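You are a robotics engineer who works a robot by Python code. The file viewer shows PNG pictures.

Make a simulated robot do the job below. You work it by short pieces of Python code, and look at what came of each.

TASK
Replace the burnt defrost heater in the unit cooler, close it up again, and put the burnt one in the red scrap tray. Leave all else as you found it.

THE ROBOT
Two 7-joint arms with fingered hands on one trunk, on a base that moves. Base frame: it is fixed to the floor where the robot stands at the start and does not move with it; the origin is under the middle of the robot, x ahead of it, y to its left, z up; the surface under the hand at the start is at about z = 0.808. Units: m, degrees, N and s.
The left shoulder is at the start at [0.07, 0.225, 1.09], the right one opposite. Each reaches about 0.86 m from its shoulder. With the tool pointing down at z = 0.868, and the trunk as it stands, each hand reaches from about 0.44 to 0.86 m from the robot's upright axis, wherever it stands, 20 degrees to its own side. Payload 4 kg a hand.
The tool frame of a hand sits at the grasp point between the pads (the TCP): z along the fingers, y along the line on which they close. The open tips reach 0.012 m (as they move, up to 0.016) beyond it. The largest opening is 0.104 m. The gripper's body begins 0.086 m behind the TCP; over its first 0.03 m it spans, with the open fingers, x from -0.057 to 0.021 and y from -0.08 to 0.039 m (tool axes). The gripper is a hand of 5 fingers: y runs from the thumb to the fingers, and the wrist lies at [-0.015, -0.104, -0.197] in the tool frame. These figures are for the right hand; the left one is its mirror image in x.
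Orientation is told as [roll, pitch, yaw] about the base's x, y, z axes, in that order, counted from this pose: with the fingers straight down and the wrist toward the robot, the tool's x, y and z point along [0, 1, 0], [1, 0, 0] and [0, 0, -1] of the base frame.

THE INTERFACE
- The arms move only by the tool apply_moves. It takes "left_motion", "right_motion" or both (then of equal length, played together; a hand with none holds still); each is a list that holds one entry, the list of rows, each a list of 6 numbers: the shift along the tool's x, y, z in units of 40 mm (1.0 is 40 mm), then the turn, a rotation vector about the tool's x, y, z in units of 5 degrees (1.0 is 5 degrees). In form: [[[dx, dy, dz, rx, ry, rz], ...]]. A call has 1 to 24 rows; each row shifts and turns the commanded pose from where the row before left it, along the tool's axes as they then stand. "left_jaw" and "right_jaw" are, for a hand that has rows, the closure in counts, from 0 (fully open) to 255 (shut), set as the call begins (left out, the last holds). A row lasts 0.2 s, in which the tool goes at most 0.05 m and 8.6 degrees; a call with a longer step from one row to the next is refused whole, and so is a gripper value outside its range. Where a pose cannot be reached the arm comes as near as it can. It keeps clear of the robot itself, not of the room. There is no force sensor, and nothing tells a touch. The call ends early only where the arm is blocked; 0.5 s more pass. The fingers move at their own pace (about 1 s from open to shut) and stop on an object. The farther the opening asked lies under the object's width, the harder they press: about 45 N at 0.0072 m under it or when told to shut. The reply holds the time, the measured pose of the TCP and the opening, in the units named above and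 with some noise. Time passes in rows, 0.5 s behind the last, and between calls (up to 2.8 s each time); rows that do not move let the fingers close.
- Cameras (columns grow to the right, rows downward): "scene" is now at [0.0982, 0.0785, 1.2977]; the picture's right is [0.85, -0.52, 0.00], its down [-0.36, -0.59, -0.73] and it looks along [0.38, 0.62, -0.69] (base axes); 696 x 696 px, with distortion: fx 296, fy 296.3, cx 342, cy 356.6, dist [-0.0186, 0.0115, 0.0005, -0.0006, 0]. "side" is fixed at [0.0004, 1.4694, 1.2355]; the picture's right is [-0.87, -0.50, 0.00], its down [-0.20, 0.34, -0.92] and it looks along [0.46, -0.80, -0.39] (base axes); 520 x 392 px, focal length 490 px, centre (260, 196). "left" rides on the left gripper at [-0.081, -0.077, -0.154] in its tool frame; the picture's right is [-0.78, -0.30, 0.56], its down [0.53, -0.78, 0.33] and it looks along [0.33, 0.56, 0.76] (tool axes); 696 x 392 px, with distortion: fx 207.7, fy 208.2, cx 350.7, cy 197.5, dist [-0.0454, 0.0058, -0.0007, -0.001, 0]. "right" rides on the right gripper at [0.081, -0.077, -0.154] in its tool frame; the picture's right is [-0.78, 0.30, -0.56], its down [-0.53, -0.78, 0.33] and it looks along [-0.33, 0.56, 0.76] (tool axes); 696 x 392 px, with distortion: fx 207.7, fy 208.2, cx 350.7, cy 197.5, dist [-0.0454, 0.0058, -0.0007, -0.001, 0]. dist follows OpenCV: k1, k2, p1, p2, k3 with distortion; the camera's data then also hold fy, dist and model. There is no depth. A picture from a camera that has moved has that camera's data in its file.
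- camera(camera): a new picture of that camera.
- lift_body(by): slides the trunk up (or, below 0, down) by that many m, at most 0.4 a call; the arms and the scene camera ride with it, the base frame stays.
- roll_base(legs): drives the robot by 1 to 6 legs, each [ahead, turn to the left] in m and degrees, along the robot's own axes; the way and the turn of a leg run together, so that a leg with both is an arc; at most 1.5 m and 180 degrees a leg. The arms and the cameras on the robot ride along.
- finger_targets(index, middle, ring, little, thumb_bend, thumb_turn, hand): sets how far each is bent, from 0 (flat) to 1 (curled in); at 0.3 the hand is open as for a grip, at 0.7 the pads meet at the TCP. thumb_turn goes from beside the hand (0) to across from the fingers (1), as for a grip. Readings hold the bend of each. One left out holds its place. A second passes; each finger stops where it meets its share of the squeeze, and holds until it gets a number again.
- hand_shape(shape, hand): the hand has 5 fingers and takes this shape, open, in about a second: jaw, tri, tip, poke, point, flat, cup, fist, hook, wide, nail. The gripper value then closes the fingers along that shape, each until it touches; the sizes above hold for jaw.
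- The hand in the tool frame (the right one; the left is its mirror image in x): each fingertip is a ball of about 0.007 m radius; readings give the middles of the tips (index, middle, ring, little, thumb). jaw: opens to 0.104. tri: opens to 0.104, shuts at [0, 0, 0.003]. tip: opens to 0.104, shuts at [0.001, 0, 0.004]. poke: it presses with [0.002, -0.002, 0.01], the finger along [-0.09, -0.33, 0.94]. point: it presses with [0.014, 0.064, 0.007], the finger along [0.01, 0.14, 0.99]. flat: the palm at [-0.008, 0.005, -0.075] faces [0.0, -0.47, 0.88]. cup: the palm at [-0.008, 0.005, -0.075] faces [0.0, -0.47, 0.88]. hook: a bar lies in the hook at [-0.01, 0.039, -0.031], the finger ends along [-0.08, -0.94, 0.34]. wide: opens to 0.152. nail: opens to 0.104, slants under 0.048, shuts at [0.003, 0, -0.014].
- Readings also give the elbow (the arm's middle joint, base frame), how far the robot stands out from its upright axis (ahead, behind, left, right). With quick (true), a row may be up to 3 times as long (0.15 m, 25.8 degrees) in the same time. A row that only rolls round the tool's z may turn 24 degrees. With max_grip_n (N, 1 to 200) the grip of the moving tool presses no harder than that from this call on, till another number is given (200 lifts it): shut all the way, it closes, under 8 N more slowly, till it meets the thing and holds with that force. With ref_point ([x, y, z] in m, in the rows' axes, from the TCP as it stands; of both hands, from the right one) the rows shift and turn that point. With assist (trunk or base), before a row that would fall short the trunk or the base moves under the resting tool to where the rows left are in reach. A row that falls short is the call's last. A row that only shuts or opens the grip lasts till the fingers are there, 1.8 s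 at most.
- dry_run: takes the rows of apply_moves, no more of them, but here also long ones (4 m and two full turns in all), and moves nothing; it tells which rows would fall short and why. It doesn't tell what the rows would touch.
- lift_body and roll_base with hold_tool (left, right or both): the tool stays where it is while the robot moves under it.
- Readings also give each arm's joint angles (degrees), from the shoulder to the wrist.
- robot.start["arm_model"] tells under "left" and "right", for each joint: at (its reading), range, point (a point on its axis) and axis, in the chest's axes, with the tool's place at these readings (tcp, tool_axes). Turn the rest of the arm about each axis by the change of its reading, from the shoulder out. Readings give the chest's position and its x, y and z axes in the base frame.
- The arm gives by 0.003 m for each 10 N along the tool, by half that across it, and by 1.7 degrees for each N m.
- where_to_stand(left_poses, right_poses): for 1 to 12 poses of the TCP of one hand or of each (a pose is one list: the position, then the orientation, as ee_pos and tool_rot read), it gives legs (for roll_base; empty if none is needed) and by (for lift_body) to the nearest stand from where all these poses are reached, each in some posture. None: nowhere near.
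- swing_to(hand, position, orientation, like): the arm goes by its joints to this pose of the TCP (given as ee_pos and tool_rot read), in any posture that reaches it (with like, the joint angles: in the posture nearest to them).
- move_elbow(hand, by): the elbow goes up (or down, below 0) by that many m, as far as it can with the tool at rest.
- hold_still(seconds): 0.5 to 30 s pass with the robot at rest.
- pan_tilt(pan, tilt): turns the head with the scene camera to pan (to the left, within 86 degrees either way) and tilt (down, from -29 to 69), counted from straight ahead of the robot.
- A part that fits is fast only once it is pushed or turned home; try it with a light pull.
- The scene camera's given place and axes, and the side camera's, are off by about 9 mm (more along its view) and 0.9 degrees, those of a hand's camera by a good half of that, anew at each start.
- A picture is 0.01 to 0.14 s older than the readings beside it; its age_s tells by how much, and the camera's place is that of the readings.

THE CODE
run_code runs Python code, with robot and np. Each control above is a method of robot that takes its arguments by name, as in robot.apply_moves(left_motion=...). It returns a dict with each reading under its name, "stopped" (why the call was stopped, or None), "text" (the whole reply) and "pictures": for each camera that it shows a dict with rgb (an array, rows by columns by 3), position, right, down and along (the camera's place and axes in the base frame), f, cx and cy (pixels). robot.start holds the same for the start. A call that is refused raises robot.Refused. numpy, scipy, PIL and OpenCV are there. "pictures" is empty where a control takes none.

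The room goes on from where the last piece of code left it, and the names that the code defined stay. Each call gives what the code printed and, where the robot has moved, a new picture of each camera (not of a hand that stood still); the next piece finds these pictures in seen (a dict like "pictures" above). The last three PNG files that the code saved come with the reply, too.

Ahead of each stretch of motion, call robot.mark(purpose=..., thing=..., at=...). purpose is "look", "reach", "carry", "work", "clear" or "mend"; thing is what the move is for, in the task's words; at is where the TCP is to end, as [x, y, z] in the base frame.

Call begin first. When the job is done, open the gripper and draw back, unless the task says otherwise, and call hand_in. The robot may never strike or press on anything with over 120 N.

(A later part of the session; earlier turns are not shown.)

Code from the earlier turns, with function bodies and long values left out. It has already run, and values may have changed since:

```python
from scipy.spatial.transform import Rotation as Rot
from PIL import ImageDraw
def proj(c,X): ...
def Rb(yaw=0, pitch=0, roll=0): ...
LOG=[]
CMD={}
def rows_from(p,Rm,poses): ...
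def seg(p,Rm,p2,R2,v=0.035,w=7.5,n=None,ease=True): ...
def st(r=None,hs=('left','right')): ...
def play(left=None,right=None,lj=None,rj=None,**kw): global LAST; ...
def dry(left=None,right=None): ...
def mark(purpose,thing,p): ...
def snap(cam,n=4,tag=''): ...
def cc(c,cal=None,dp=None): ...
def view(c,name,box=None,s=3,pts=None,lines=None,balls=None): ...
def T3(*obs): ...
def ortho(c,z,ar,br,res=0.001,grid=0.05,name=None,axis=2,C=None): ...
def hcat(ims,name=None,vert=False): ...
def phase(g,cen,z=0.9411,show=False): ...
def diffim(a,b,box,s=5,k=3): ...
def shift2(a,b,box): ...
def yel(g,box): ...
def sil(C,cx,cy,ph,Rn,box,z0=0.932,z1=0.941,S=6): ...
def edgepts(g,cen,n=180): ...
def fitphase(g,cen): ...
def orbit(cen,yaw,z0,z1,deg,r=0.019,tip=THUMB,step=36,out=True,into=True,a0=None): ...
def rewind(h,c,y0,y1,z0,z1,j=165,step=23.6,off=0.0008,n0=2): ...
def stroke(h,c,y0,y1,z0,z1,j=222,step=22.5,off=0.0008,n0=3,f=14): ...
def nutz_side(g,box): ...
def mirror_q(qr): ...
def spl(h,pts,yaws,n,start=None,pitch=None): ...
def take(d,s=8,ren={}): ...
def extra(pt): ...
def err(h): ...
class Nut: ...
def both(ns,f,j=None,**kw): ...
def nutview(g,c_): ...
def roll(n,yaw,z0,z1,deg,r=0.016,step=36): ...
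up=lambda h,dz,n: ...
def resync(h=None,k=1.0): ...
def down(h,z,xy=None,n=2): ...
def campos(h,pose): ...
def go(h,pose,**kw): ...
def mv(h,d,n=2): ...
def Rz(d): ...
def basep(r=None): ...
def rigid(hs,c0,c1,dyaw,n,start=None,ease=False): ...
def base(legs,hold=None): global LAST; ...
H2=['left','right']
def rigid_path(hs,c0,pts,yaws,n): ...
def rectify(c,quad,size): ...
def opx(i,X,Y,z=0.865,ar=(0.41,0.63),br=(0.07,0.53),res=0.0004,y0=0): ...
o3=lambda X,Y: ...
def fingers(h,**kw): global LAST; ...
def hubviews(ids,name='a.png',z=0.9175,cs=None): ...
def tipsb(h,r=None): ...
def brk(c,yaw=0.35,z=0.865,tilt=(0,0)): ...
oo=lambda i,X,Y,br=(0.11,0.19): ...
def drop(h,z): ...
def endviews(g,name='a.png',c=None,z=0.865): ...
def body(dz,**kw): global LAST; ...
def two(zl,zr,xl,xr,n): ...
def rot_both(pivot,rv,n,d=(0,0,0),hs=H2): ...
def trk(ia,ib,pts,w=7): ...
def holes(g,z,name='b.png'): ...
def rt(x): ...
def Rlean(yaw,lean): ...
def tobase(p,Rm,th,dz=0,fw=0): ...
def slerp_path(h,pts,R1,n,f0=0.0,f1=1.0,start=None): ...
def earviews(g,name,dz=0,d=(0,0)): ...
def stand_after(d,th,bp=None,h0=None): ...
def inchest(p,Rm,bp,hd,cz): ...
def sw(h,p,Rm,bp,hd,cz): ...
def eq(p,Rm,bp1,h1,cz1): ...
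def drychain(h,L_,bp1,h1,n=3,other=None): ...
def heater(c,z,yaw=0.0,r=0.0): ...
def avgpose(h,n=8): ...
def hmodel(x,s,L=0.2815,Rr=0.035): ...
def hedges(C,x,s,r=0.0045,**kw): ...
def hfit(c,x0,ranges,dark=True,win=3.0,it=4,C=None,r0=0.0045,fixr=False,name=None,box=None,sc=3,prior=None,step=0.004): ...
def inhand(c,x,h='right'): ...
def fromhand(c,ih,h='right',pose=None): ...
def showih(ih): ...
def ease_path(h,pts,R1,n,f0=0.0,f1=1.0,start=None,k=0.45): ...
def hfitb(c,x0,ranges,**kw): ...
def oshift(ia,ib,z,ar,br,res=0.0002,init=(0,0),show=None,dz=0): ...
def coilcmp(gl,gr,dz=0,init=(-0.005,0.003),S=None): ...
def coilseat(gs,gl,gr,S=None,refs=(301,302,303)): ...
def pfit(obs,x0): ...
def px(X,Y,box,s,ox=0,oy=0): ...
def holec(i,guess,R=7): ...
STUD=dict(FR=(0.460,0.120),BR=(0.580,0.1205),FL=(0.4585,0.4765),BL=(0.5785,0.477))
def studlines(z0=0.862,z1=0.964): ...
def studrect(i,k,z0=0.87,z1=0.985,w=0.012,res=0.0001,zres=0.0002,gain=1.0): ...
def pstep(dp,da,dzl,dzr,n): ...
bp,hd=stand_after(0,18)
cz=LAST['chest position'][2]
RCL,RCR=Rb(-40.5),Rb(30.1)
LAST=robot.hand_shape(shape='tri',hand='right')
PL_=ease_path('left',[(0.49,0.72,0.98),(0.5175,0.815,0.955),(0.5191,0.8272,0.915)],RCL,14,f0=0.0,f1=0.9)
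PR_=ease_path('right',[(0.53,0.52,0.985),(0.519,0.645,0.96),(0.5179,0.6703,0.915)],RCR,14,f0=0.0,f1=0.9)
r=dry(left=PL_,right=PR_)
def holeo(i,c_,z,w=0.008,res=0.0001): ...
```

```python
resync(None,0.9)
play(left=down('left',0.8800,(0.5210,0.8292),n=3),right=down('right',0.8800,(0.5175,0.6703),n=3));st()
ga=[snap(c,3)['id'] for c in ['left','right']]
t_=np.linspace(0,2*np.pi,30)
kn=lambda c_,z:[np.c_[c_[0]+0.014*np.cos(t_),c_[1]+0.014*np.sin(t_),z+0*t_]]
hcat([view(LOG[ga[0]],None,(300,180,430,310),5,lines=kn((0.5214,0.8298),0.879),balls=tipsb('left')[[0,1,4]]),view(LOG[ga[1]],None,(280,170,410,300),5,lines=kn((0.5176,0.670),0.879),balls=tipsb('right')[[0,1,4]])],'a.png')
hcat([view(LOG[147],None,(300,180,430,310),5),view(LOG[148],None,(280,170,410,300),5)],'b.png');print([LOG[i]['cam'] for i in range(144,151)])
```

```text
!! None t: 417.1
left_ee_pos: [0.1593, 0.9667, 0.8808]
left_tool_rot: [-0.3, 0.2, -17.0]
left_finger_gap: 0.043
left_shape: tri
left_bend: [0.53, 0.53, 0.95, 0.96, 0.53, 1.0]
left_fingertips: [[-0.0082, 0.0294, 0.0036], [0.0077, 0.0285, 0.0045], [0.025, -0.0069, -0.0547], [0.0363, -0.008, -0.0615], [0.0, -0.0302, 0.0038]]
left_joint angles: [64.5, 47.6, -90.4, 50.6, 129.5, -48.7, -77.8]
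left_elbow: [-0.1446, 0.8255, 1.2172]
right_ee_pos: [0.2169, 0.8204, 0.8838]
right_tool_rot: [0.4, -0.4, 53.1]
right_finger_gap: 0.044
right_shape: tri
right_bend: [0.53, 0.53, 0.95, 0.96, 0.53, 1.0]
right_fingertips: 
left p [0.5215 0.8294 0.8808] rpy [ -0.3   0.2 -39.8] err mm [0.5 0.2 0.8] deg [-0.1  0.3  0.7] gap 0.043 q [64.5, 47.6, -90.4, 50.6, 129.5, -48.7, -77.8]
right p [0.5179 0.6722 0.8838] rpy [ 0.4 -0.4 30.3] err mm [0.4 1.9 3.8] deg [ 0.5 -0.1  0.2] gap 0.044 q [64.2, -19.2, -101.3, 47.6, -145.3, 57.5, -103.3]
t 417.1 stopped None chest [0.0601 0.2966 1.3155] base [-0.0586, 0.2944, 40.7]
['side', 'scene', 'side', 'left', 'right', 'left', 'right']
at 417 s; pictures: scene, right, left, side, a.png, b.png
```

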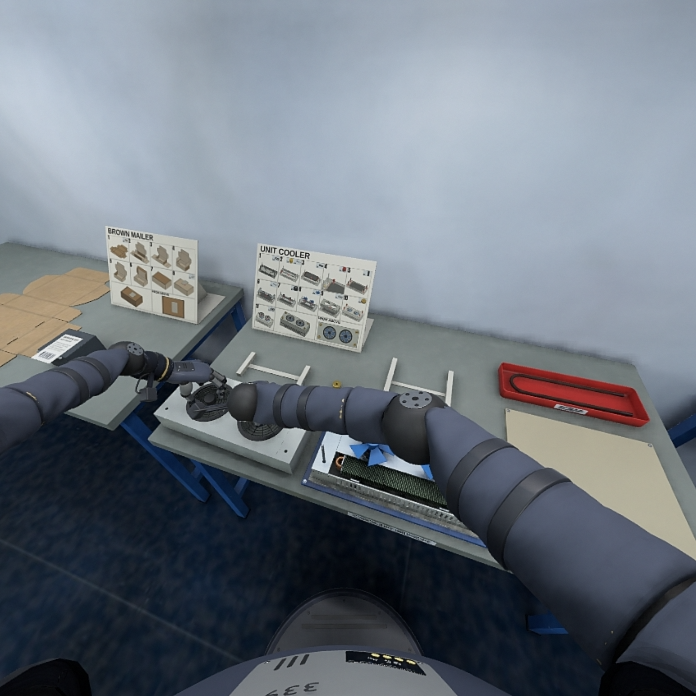

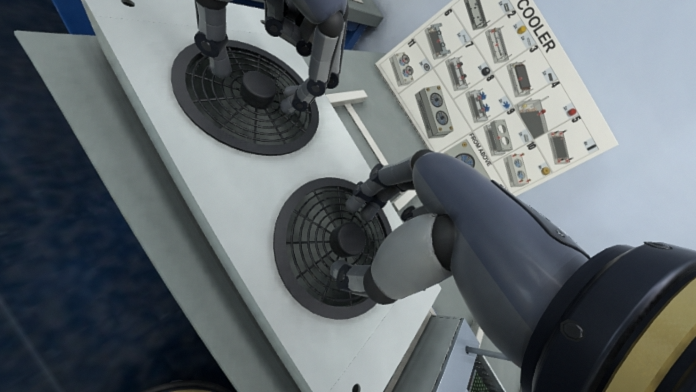

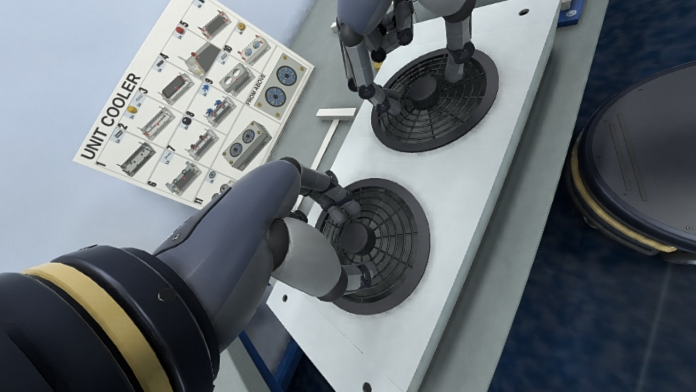

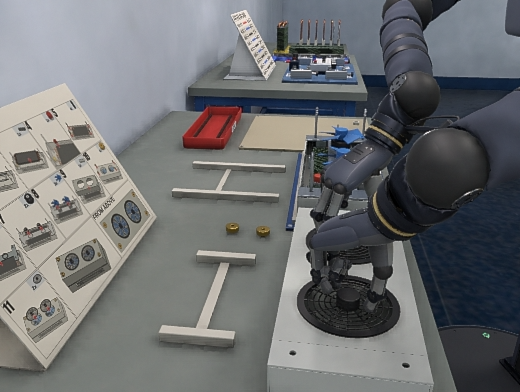

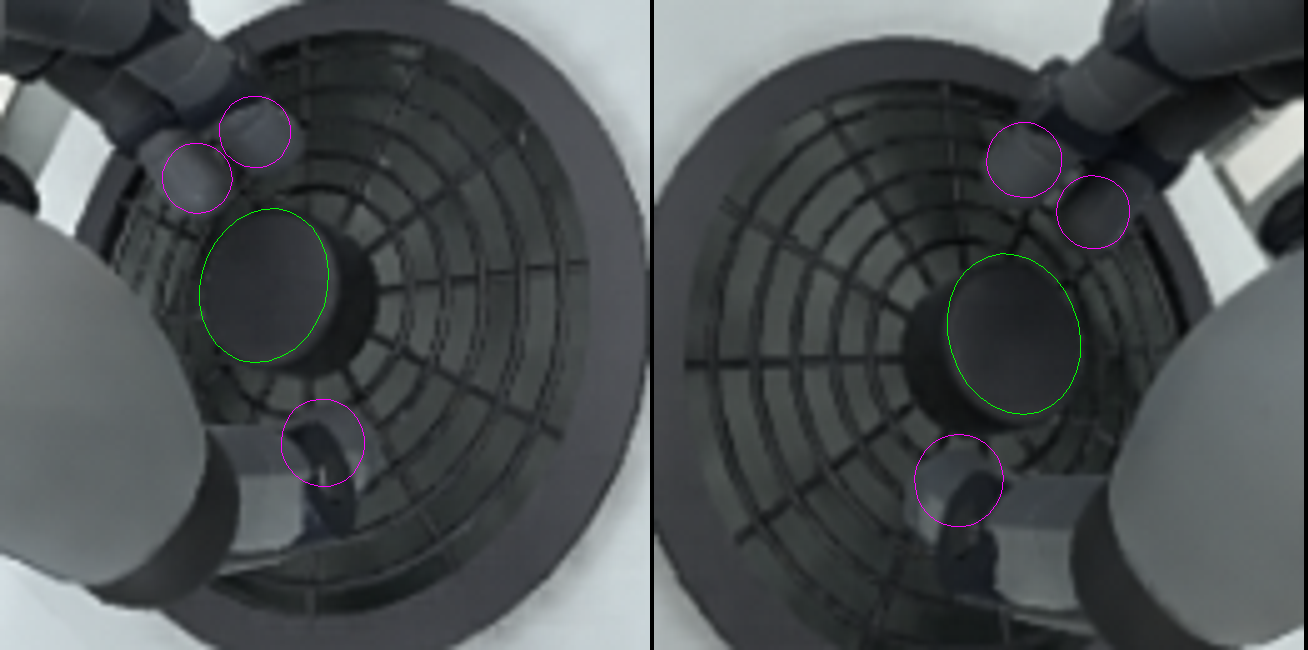

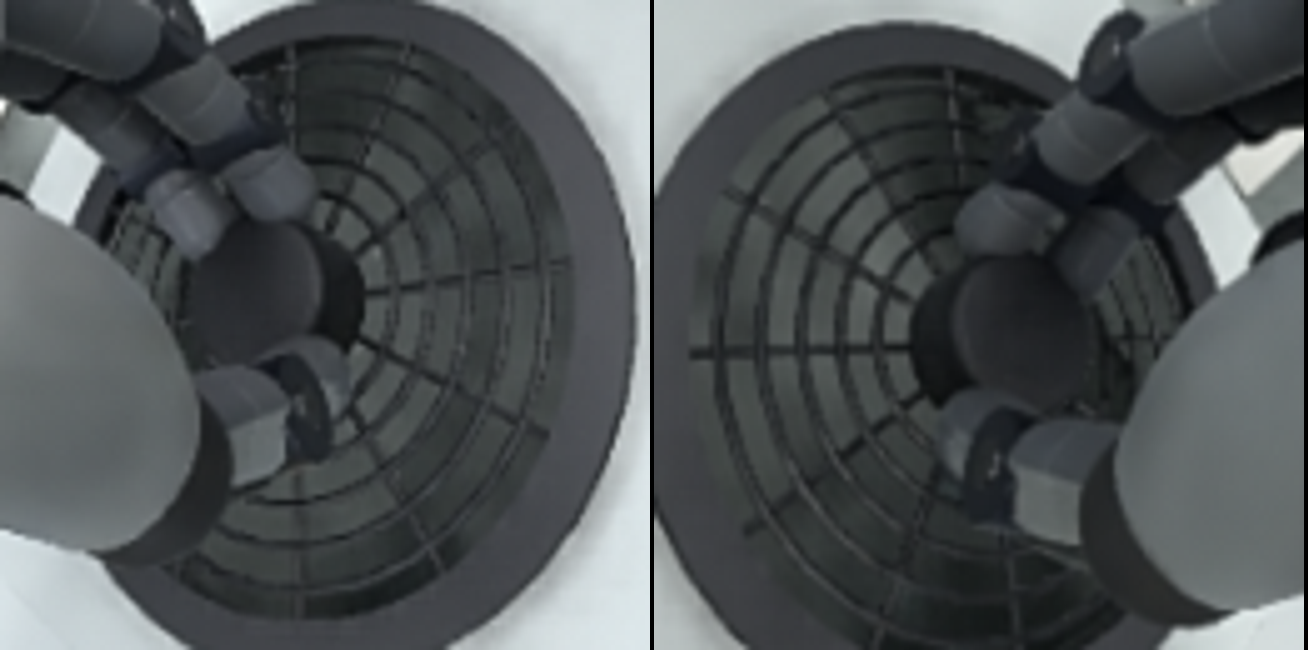

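```python
print(LAST['text'])
for i in (147,148): print(LOG[i]['r']['left_fingertips'],LOG[i]['r']['right_fingertips'])
print(shift2(LOG[147],LOG[ga[0]],(385,185,430,300)),shift2(LOG[148],LOG[ga[1]],(270,180,325,310)))
```

```text
t: 417.1
left_ee_pos: [0.1593, 0.9667, 0.8808]
left_tool_rot: [-0.3, 0.2, -17.0]
left_finger_gap: 0.043
left_shape: tri
left_bend: [0.53, 0.53, 0.95, 0.96, 0.53, 1.0]
left_fingertips: [[-0.0082, 0.0294, 0.0036], [0.0077, 0.0285, 0.0045], [0.025, -0.0069, -0.0547], [0.0363, -0.008, -0.0615], [0.0, -0.0302, 0.0038]]
left_joint angles: [64.5, 47.6, -90.4, 50.6, 129.5, -48.7, -77.8]
left_elbow: [-0.1446, 0.8255, 1.2172]
right_ee_pos: [0.2169, 0.8204, 0.8838]
right_tool_rot: [0.4, -0.4, 53.1]
right_finger_gap: 0.044
right_shape: tri
right_bend: [0.53, 0.53, 0.95, 0.96, 0.53, 1.0]
right_fingertips: [[0.0084, 0.029, 0.0035], [-0.0093, 0.0282, 0.0039], [-0.0255, -0.0079, -0.0557], [-0.0357, -0.0082, -0.0611], [0.0006, -0.0294, 0.0034]]
right_joint angles: [64.2, -19.2, -101.3, 47.6, -145.3, 57.5, -103.3]
right_elbow: [0.2636, 0.447, 1.1822]
right hand out of reach, approached as far as the arm can: row 4 (row 4: the arm would meet the robot's body; short by 0.003 m and 0.0 degrees)
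left joints allow a turn about the tool's z of: [20.0, -30.0]
right joints allow a turn about the tool's z of: [0.0, -40.0]
trunk travel left (down, up): [-0.812, 0.128]
robot x, y, heading: [-0.0586, 0.2944, 40.7]
stands out: [0.671, 0.27, 0.522, 0.308]
chest position: [-0.0595, 0.2967, 1.3155]
chest axes: [[0.7553, 0.6553, -0.0002], [-0.6553, 0.7553, -0.0002], [0.0, 0.0003, 1.0]]
head pan, tilt: [0.1, 45.0]
[[-0.0076, 0.0151, 0.0031], [0.0091, 0.0187, 0.0041], [0.0256, -0.0034, -0.0668], [0.0376, -0.0057, -0.0706], [-0.001, -0.018, 0.0024]] [[0.0082, 0.0169, 0.0049], [-0.0092, 0.018, 0.0045], [-0.0252, -0.0039, -0.0659], [-0.0374, -0.0055, -0.0702], [-0.0005, -0.0188, 0.0029]]
[[-0.0076, 0.0151, 0.0031], [0.0091, 0.0187, 0.0041], [0.0256, -0.0034, -0.0668], [0.0376, -0.0057, -0.0706], [-0.001, -0.018, 0.0024]] [[0.0082, 0.0169, 0.0049], [-0.0092, 0.018, 0.0045], [-0.0252, -0.0039, -0.0659], [-0.0374, -0.0055, -0.0702], [-0.0005, -0.0188, 0.0029]]
[ 3.09 -0.44] [-0.78  2.82]
at 417 s; pictures: none, as the robot has not moved
```

```python
resync('right',0.9)
body(-0.0035,hold_tool='left');st()
gb=[snap(c,3)['id'] for c in ['left','right']]
print(shift2(LOG[147],LOG[gb[0]],(385,185,430,300)),shift2(LOG[148],LOG[gb[1]],(270,180,325,310)))
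```

```text
left p [0.5214 0.8296 0.8811] rpy [ -0.3   0.2 -39.8] err mm [0.4 0.4 1.1] deg [-0.1  0.3  0.7] gap 0.043 q [65.0, 48.0, -90.6, 51.4, 129.2, -48.8, -77.1]
right p [0.5175 0.6713 0.8801] rpy [ 0.4 -0.4 30.3] err mm [-0.4 -0.7  0.2] deg [ 0.5 -0.1  0.2] gap 0.044 q [63.7, -18.9, -100.2, 48.0, -146.4, 58.0, -103.7]
t 418.0 stopped None chest [0.0588 0.297  1.3118] base [-0.0586, 0.2944, 40.7]
[ 3.2 -0.6] [0.12 1.07]
at 418 s; pictures: scene, right, side
```

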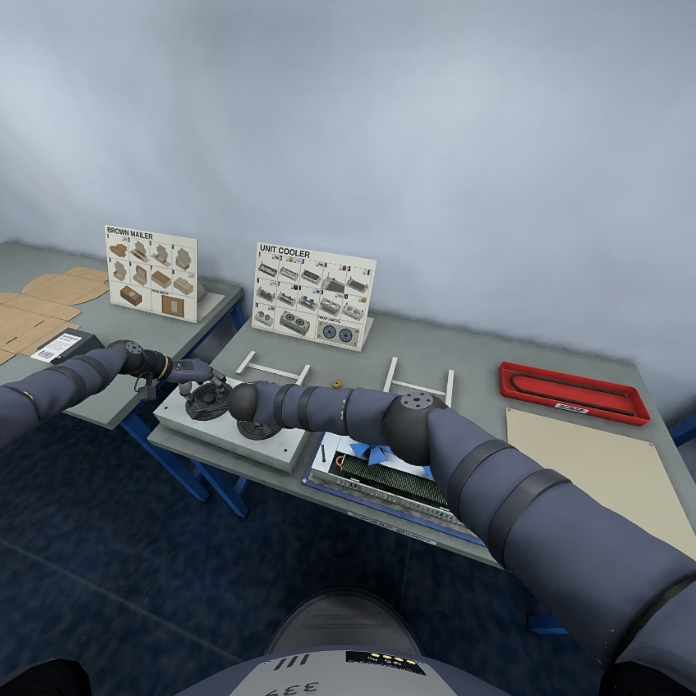

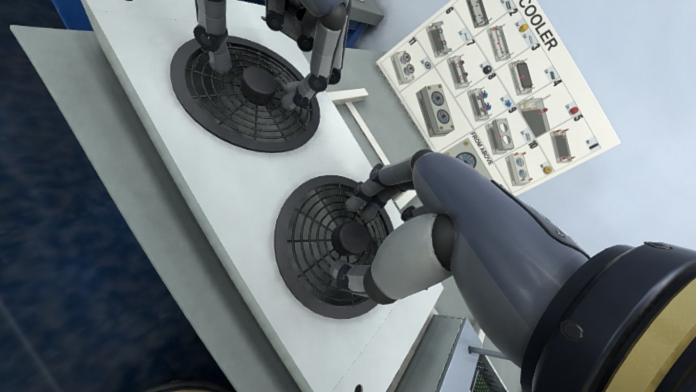

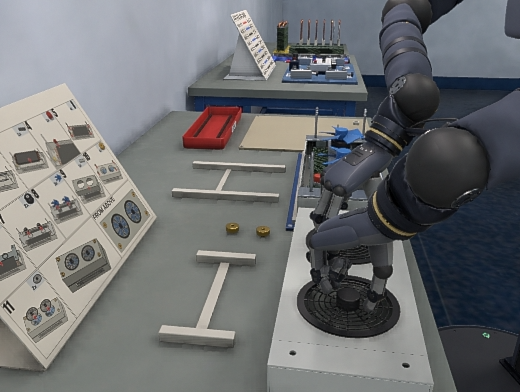

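```python
play(left=[CMD['left']],right=[CMD['right']],lj=212,rj=212,max_grip_n=20);st()
print(LAST['left_fingertips'],LAST['right_fingertips'])
ga=[snap(c,3)['id'] for c in ['left','right']]
mark('carry','cover',(0.5196,0.218,0.9445))
play(left=mv('left',(0,0,0.02),4),right=mv('right',(0,0,0.02),4));st()
g=[snap(c,4)['id'] for c in ['scene','side','left','right']];print(g)
BXL,BXR=(385,185,430,300),(270,180,325,310)
print(shift2(LOG[ga[0]],LOG[g[2]],BXL),shift2(LOG[ga[1]],LOG[g[3]],BXR))
hcat([view(LOG[g[2]],None,(300,180,430,310),5),view(LOG[g[3]],None,(280,170,410,300),5)],'a.png')
```

```text
left p [0.5208 0.8293 0.8802] rpy [ -0.4   0.1 -39.6] err mm [-0.2  0.1  0.2] deg [-0.2  0.3  0.9] gap 0.02 q [64.9, 47.9, -90.6, 51.3, 129.3, -48.8, -77.2]
right p [0.5173 0.6711 0.8799] rpy [ 0.4 -0.4 30.3] err mm [-0.6 -1.  -0. ] deg [ 0.5 -0.1  0.2] gap 0.023 q [63.6, -18.8, -100.2, 48.1, -146.4, 58.0, -103.7]
t 419.3 stopped None chest [0.059  0.2968 1.3119] base [-0.0586, 0.2944, 40.7]
[[-0.0086, 0.0168, 0.0041], [0.0088, 0.0177, 0.0043], [0.0242, -0.0077, -0.0605], [0.0344, -0.0072, -0.0667], [-0.0005, -0.0189, 0.0031]] [[0.0088, 0.0169, 0.0035], [-0.0095, 0.0175, 0.0025], [-0.0239, -0.0067, -0.0604], [-0.0359, -0.0077, -0.0669], [-0.0001, -0.0192, 0.003]]
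left p [0.5206 0.8289 0.9003] rpy [ -0.3   0.1 -40. ] err mm [-0.4 -0.3  0.3] deg [-0.2  0.3  0.5] gap 0.0208 q [67.0, 50.2, -90.8, 55.3, 127.3, -49.4, -74.2]
right p [0.5177 0.6725 0.8997] rpy [ 0.3 -0.3 30.3] err mm [-0.2  0.5 -0.2] deg [ 0.4 -0.1  0.2] gap 0.0222 q [65.9, -17.6, -99.2, 51.9, -145.1, 60.7, -103.6]
t 421.3 stopped None chest [0.0604 0.2977 1.3121] base [-0.0586, 0.2944, 40.7]
[491, 492, 493, 494]
[-0.15  0.94] [-0.06 -0.47]
at 421 s; pictures: scene, right, left, side, a.png
```

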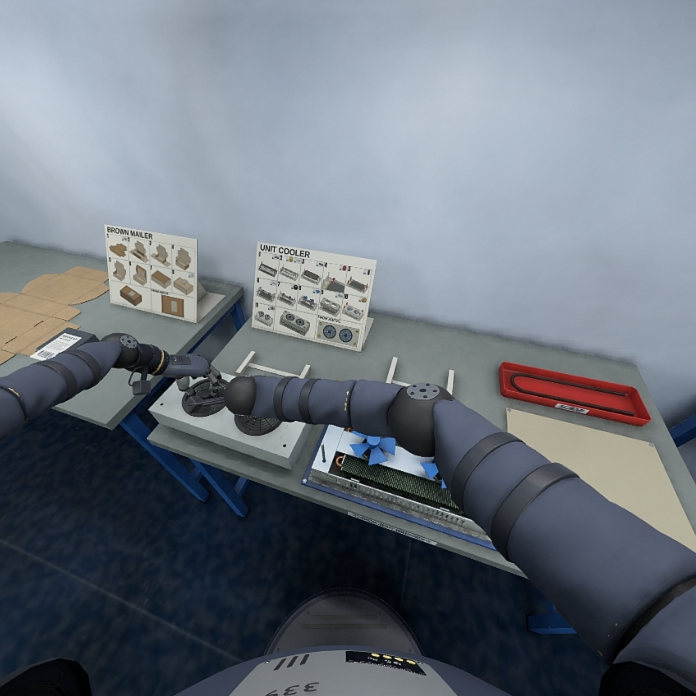

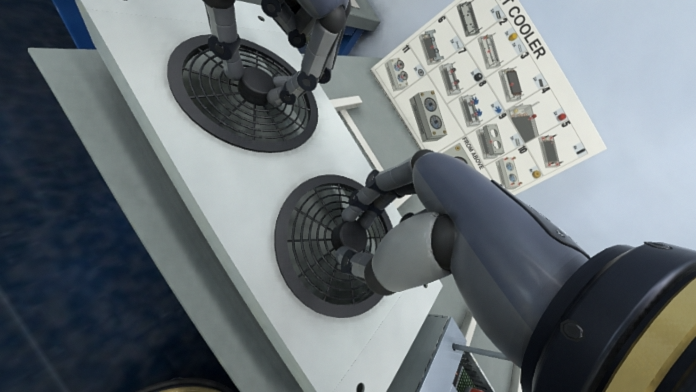

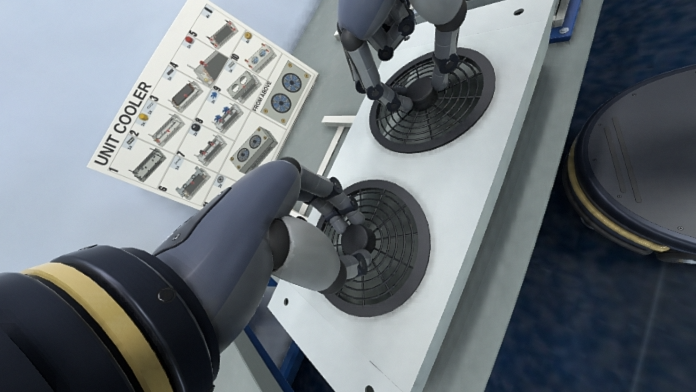

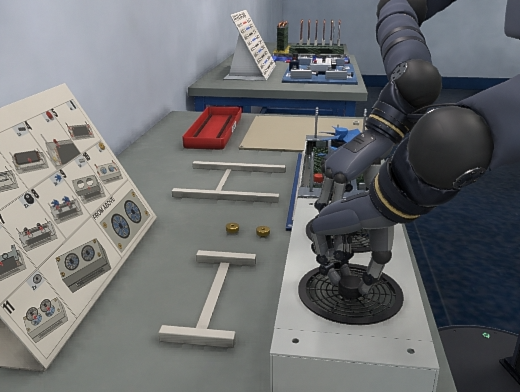

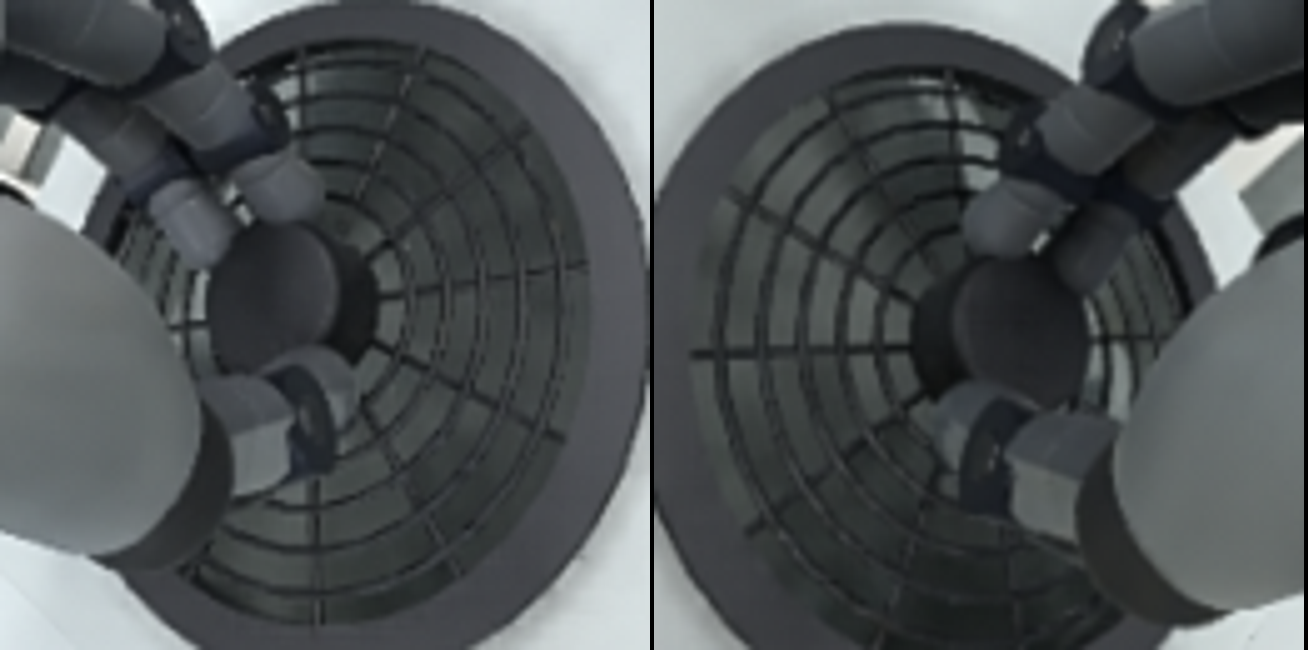

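```python
bp,hd=basep()
c0=np.array([0.5195,0.750,CMD['left'][0][2]])
ctr=np.array([0.0595,0.2967,0])
th=hd-0.1
tg=ctr+Rz(th)@(np.array([0.5193,0.2985,0])-ctr);print(tg,th)
P=rigid_path(H2,c0,[(0.5195,0.750,0.98),(0.518,0.725,1.035),(0.515,0.66,1.046),(tg[0],tg[1],1.046)],[0,0,2,th+0.35+1.4],20)
for h in H2: print(max(np.linalg.norm(a[0]-b[0]) for a,b in zip(P[h],P[h][1:])))
for q in P['right'][4:12]: print(q[0].round(3))
r=dry(**P)
```

```text
[0.4967 0.439  0.    ] 17.8
0.028873735365061465
0.028783140635133132
[0.518 0.672 0.987]
[0.517 0.664 1.013]
[0.517 0.65  1.033]
[0.516 0.631 1.04 ]
[0.516 0.603 1.045]
[0.516 0.574 1.046]
[0.516 0.548 1.046]
[0.516 0.522 1.046]
every row is in reach
left fingertips at the last pose, as now bent (base frame): [[0.255, 0.649, 1.043], [0.255, 0.667, 1.043], [0.232, 0.683, 1.113], [0.232, 0.695, 1.117], [0.218, 0.657, 1.044]]
right fingertips at the last pose, as now bent (base frame): [[0.338, 0.556, 1.04], [0.354, 0.553, 1.039], [0.364, 0.525, 1.109], [0.375, 0.519, 1.113], [0.336, 0.52, 1.04]]
at 421 s; pictures: scene, side
```

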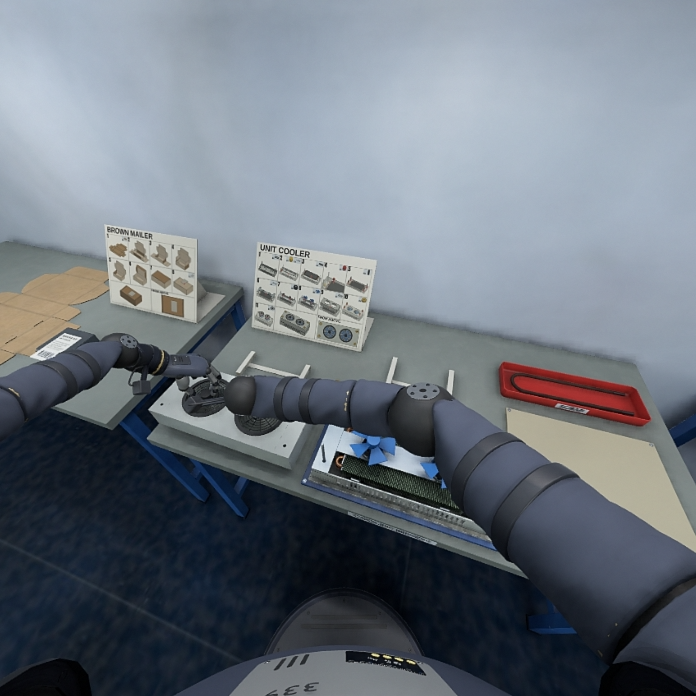

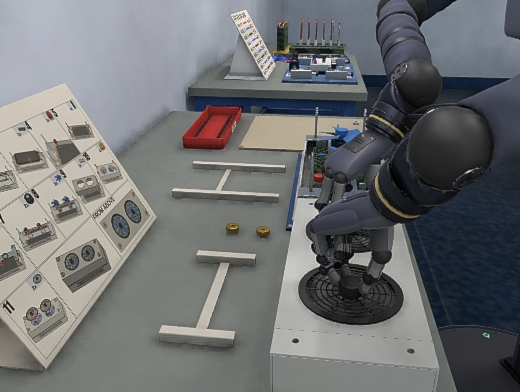

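```python
if play(**P):
    ga=[snap(c,3)['id'] for c in ['left','right']]
    s1,s2=shift2(LOG[493],LOG[ga[0]],BXL),shift2(LOG[494],LOG[ga[1]],BXR);print(s1,s2)
    if max(abs(s1).max(),abs(s2).max())<3:
        base([[0,-th]])
resync(None,0.9);st()
g=[snap(c,6)['id'] for c in ['scene','side','left','right']];print(g)
view(LOG[g[1]],'b.png',(280,50,420,215),6)
```

```text
[2.71 1.16] [-0.6 -0.1]
base [0.0584 0.2973 0.    ] 0.1999999999999993 None
left p [0.52   0.3762 1.0465] rpy [  0.    0.4 -38.6] err mm [ 0.3 -0.6  0.1] deg [0.2 0.3 0. ] gap 0.0195 q [87.2, 46.0, -101.1, 124.1, 52.5, -54.2, 51.7]
right p [0.5202 0.2183 1.0448] rpy [ 0.2 -0.4 31.8] err mm [ 0.1 -0.6 -0.1] deg [ 0.4 -0.2 -0.1] gap 0.0217 q [79.0, 46.8, -93.3, 126.2, -133.7, 62.0, -122.3]
t 427.6 stopped None chest [0.0614 0.2982 1.3167] base [-0.0614, 0.2967, 23.0]
[497, 498, 499, 500]
at 428 s; pictures: scene, right, left, side, b.png
```

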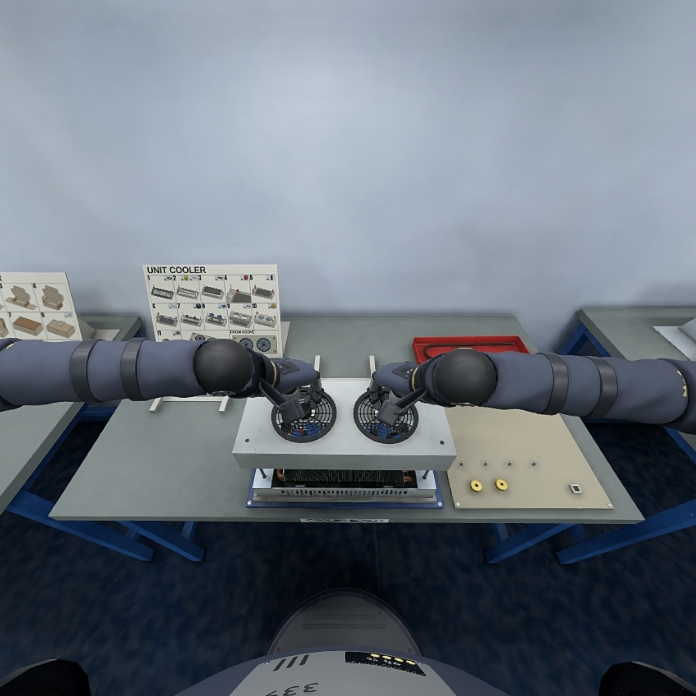

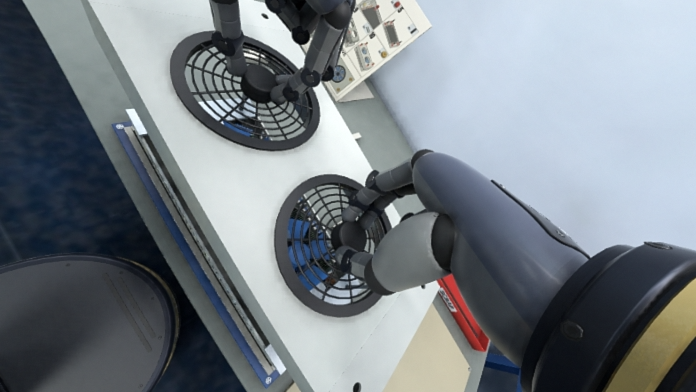

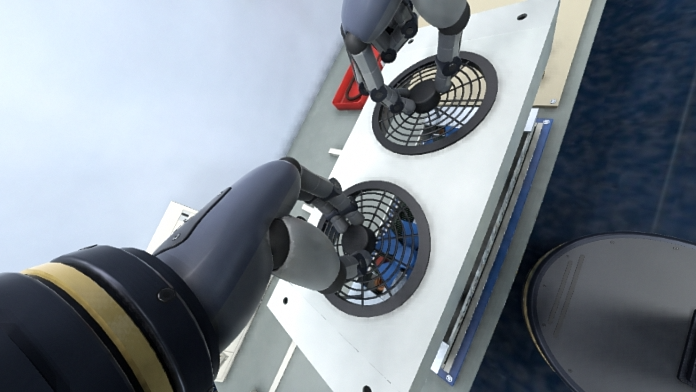

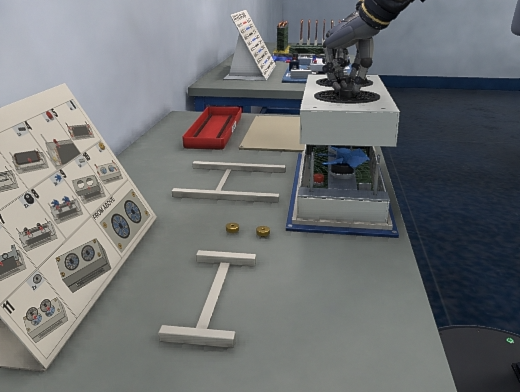

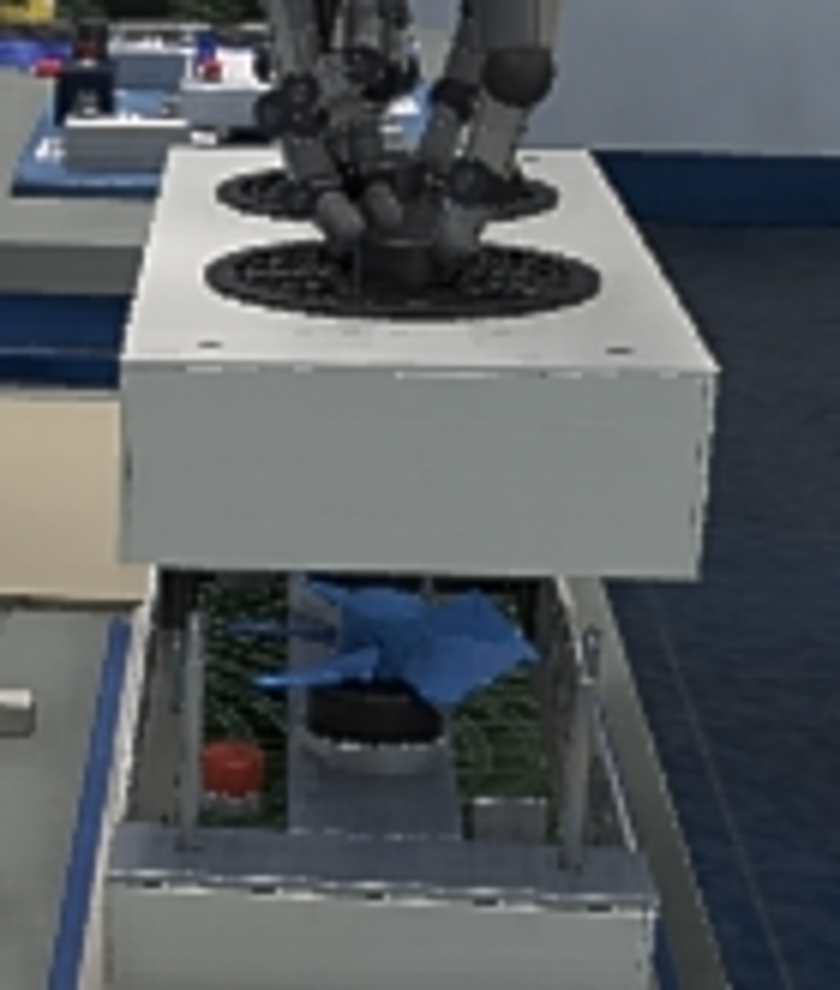

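```python
body(-0.075);st()
g=[snap(c,8)['id'] for c in ['scene','side','left','right']];print(g)
view(LOG[g[1]],'b.png',(285,95,410,230),7)
def covfit(g,z0,show=True):
    obs=[]
    for i in (g[0],g[2],g[3]):
        for k,v in STUD.items():
            uv=proj(cc(LOG[i]),[*v,z0])[0];H_,W_=LOG[i]['rgb'].shape[:2]
            if not(5<uv[0]<W_-5 and 5<uv[1]<H_-4): continue
            im=ortho(LOG[i],z0,(v[0]-0.01,v[0]+0.01),(v[1]-0.01,v[1]+0.01),0.0001,0.005);ImageDraw.Draw(im).text((60,180),LOG[i]['cam']+' '+k,fill=(255,0,0))
            d=ImageDraw.Draw(im);d.ellipse([60,60,140,140],outline=(0,255,0))
            obs.append(im)
    hcat([hcat(obs[:5]),hcat(obs[5:])] if len(obs)>5 else [hcat(obs)],'a.png',vert=True)
covfit(g,0.953)
```

```text
left p [0.521  0.3754 0.9724] rpy [  0.    0.2 -38.5] err mm [ 1.3 -1.3  1. ] deg [0.1 0.2 0.1] gap 0.0195 q [87.2, 46.0, -101.0, 124.1, 52.5, -54.2, 51.7]
right p [0.5193 0.2179 0.9693] rpy [ 0.2 -0.5 31.8] err mm [-0.8 -1.  -0.6] deg [ 0.4 -0.3 -0.1] gap 0.0217 q [78.9, 46.8, -93.1, 126.3, -133.7, 62.2, -122.4]
t 429.1 stopped None chest [0.0604 0.2971 1.2414] base [-0.0614, 0.2967, 23.0]
[501, 502, 503, 504]
at 429 s; pictures: scene, right, left, side, b.png, a.png
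```

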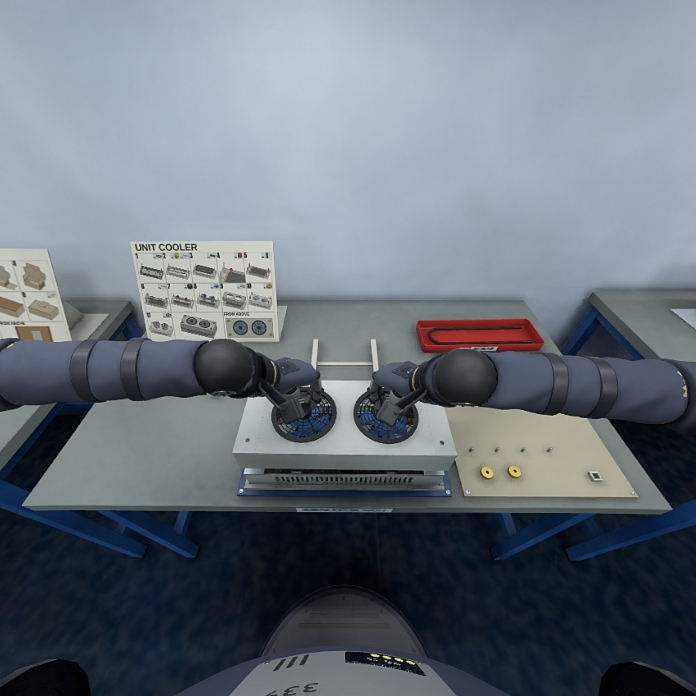

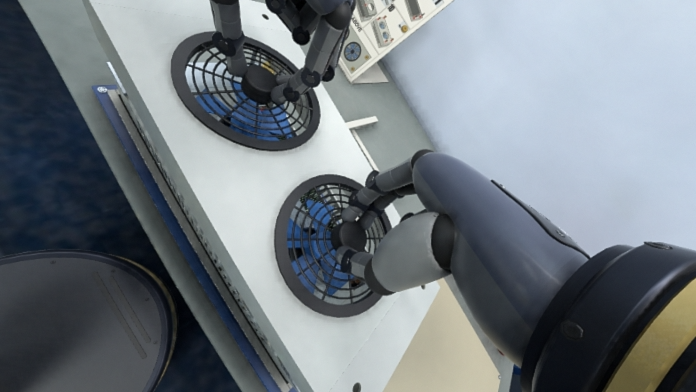

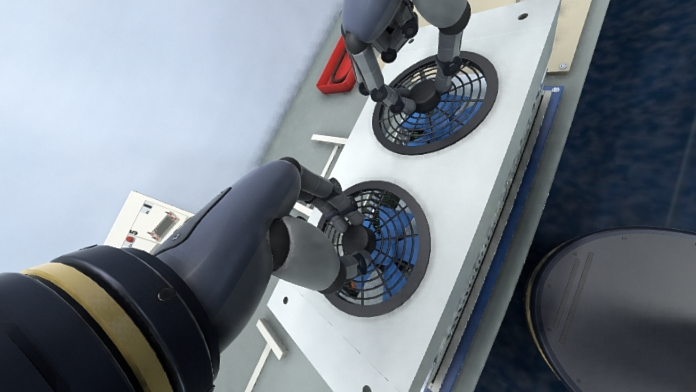

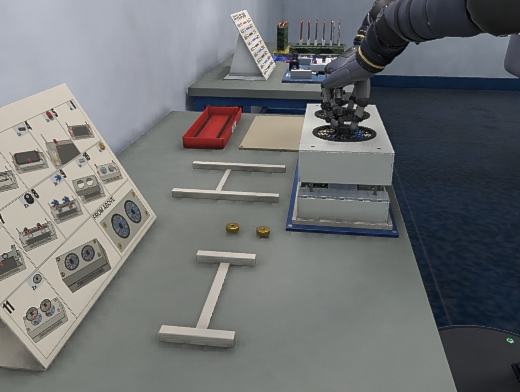

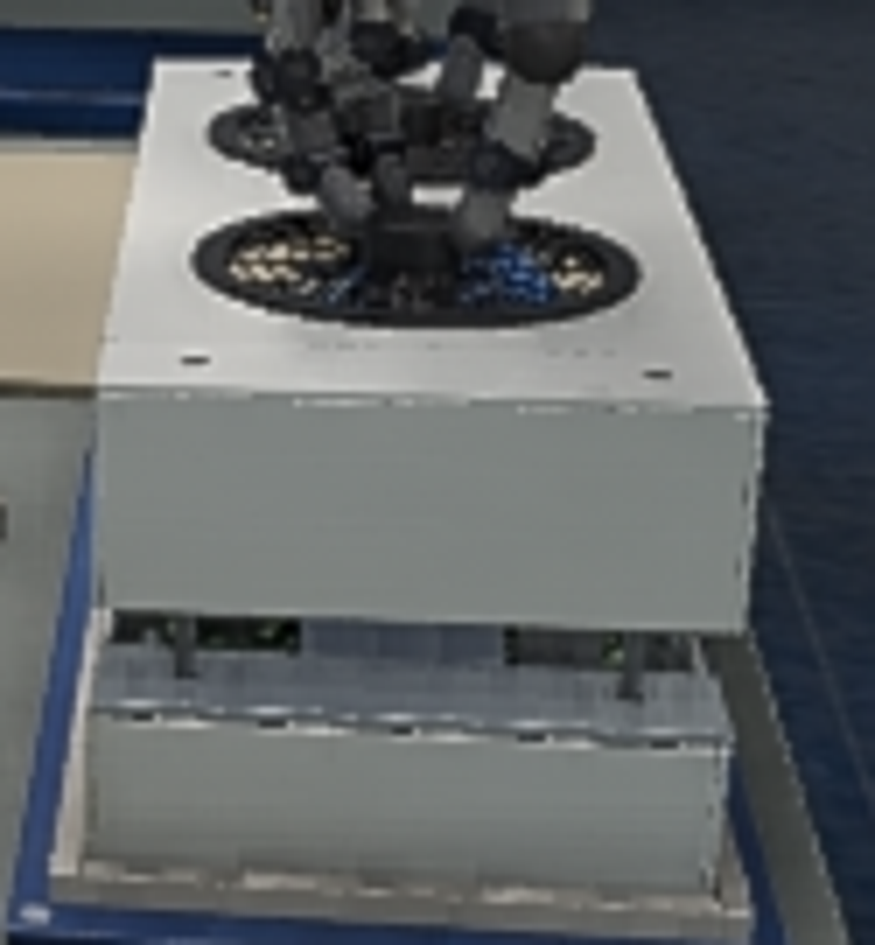

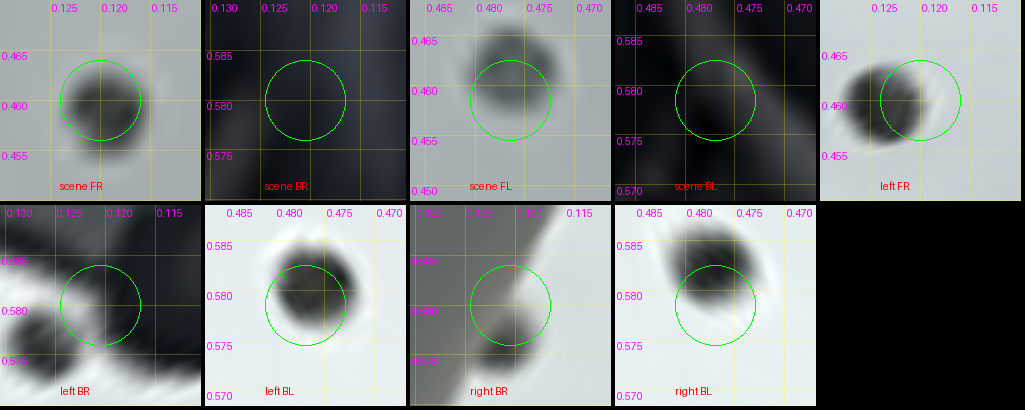

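```python
HP=dict(FL=(-.06,.178,0),BL=(.06,.178,0),FR=(-.06,-.178,0),BR=(.06,-.178,0))
def holepx(i,X,R=5):
    c=LOG[i];G=c['rgb'].astype(float).mean(2);uv=proj(cc(c),X)[0]
    for k in range(3):
        u,v=[int(round(t)) for t in uv];v0,v1=max(v-R,0),min(v+R+1,G.shape[0])
        S_=G[v0:v1,u-R:u+R+1];bg=np.percentile(S_,75);w=np.clip((bg-S_)/(bg-S_.min())*1.4-0.3,0,1)
        Y,X_=np.mgrid[v0:v1,u-R:u+R+1];uv=np.array([(w*X_).sum(),(w*Y).sum()])/w.sum()
    return uv
def covobs(g,x0,sel=None):
    Q=Rot.from_euler('xyz',x0[3:],degrees=True).as_matrix();o=[]
    for i,ks,R_ in ((g[0],['FL','FR'],4),(g[1],['FL','BL','BR'],3),(g[2],['FR','BL'],7),(g[3],['BL','FR'],7)):
        for k in ks:
            if sel and (LOG[i]['cam'],k) in sel: continue
            o.append((i,HP[k],holepx(i,Q@np.array(HP[k])+x0[:3],R_)))
    return o
x0=np.array([0.5205,0.2972,0.9525,0.7,0,0.1])
o=covobs(g,x0);print([(LOG[i]['cam'],p,uv.round(1)) for i,p,uv in o])
xc_=pfit(o,x0)
xc2=pfit([t for t in o if LOG[t[0]]['cam']!='side'],x0)
hcat([studrect(502,'FL',z0=0.86,z1=0.97),studrect(502,'BL',z0=0.86,z1=0.97),studrect(502,'BR',z0=0.86,z1=0.97),studrect(478,'BR',z0=0.86,z1=0.97),studrect(498,'FL',z0=0.86,z1=0.97),studrect(498,'BL',z0=0.86,z1=0.97)],'a.png')
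```

```text
[('scene', (-0.06, 0.178, 0), array([247.2, 439.6])), ('scene', (-0.06, -0.178, 0), array([441.6, 442.3])), ('side', (-0.06, 0.178, 0), array([378.5, 148. ])), ('side', (0.06, 0.178, 0), array([312.4, 146. ])), ('side', (0.06, -0.178, 0), array([316. , 100.7])), ('left', (-0.06, -0.178, 0), array([522.7,  16.2])), ('left', (0.06, 0.178, 0), array([285.1, 299.9])), ('right', (0.06, 0.178, 0), array([271.1,   9. ])), ('right', (-0.06, -0.178, 0), array([356.4, 387.5]))]
plate [0.5209 0.2969 0.9551] [ 0.5  -2.81 -0.09] res [ 0.5 -0.  -0.4 -0.4 -0.5  1.1 -0.3 -2.6  0.6  1.7 -0.5 -1.  -4.6 -1.1 -4.6  3.4 -0.6  0. ]
plate [0.5206 0.2955 0.9549] [ 1.35 -1.91  0.11] res [ 0.8 -0.4  0.1 -0.1 -0.6 -0.3 -4.7 -1.6 -4.5  2.7 -0.6  0.4]
at 429 s; pictures: a.png
```

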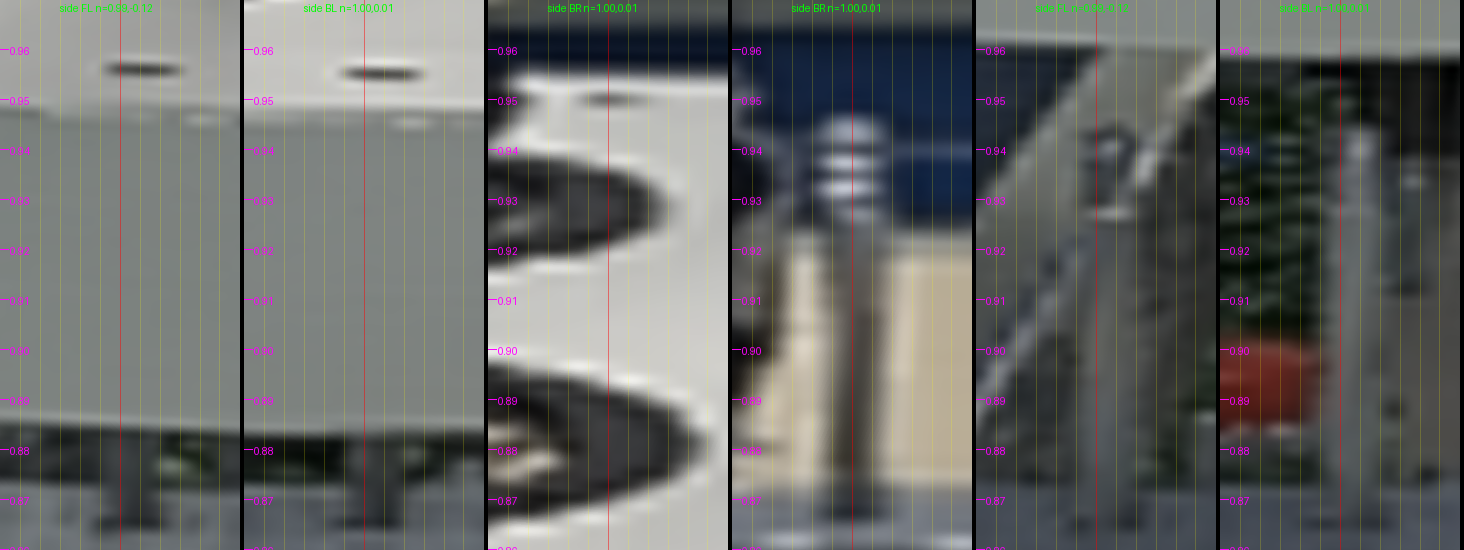

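```python
S=[]
print(oshift(477,501,0.806,(0.402,0.428),(0.50,0.53),show=S),oshift(477,501,0.806,(0.402,0.43),(0.068,0.098),show=S))
ims=[]
for k in ('FL','FR'):
    v=STUD[k]
    for i,z in ((477,0.865),(477,0.945),(501,0.9555 if k=='FL' else 0.950)):
        im=ortho(LOG[i],z,(v[0]-0.01,v[0]+0.01),(v[1]-0.01,v[1]+0.01),0.0001,0.005);d=ImageDraw.Draw(im);d.ellipse([60,60,140,140],outline=(0,255,0));ims.append(im)
v=STUD['BL'];im=ortho(LOG[503],0.9555,(v[0]-0.01,v[0]+0.01),(v[1]-0.01,v[1]+0.01),0.0001,0.005);d=ImageDraw.Draw(im);d.ellipse([60,60,140,140],outline=(0,255,0));ims.append(im)
v=STUD['FR'];im=ortho(LOG[504],0.950,(v[0]-0.01,v[0]+0.01),(v[1]-0.01,v[1]+0.01),0.0001,0.005);d=ImageDraw.Draw(im);d.ellipse([60,60,140,140],outline=(0,255,0));ims.append(im)
hcat([hcat(ims),hcat(S)],'a.png',vert=True)
print(oshift(479,503,0.806,(0.402,0.428),(0.068,0.098)),oshift(480,504,0.806,(0.402,0.428),(0.50,0.53)))
```

```text
(array([-0.4 , -0.35]), 0.9) (array([-0.3 , -0.44]), 0.954)
None None
at 429 s; pictures: a.png
```

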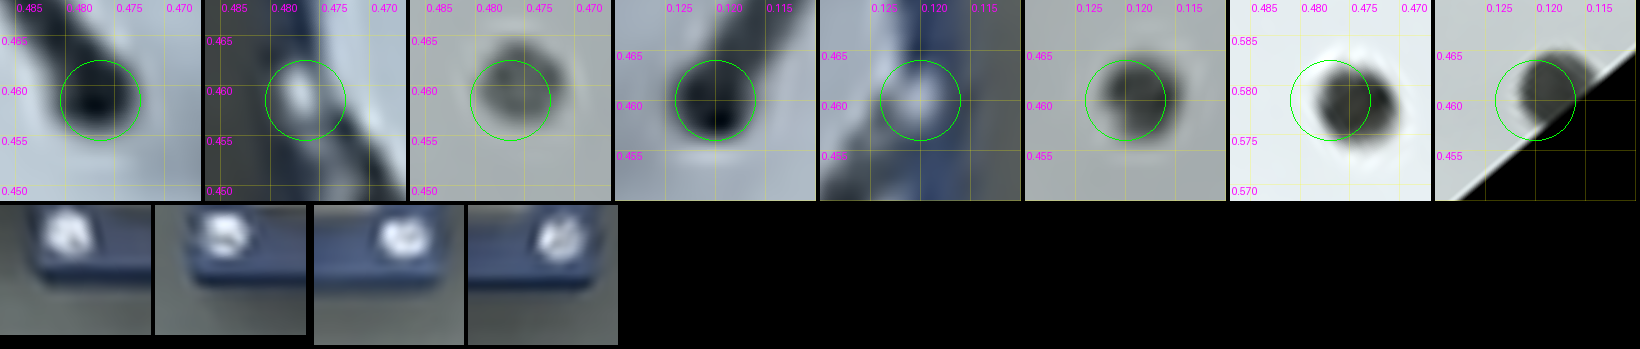

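```python
play(**rot_both((0.5197,0.297,0.953),(-0.9,0,0),2,d=(-0.0006,0.0015,-0.002)))
ga=[snap(c,3)['id'] for c in ['left','right']]
body(-0.011);st()
g=[snap(c,6)['id'] for c in ['scene','side','left','right']];print(g)
print(shift2(LOG[ga[0]],LOG[g[2]],(415,150,470,330)),shift2(LOG[ga[1]],LOG[g[3]],(215,150,285,310)))
view(LOG[g[1]],'b.png',(285,95,410,230),7)
covfit(g,0.940)
```

```text
left p [0.52   0.3775 0.9578] rpy [ -0.7  -0.1 -38.4] err mm [ 0.9 -1.   0.6] deg [0.3 0.4 0.2] gap 0.0195 q [86.9, 46.8, -101.4, 124.2, 52.1, -53.0, 51.8]
right p [0.5193 0.2192 0.9567] rpy [-0.1 -0.2 31.9] err mm [-0.2 -1.5 -1.4] deg [ 0.9 -0.2 -0. ] gap 0.0216 q [79.4, 46.0, -93.6, 126.1, -133.6, 62.9, -122.0]
t 430.7 stopped None chest [0.0592 0.2963 1.2299] base [-0.0614, 0.2967, 23.0]
[507, 508, 509, 510]
[-0.11 -0.27] [-0.06  0.27]
at 431 s; pictures: scene, right, left, side, b.png, a.png
```

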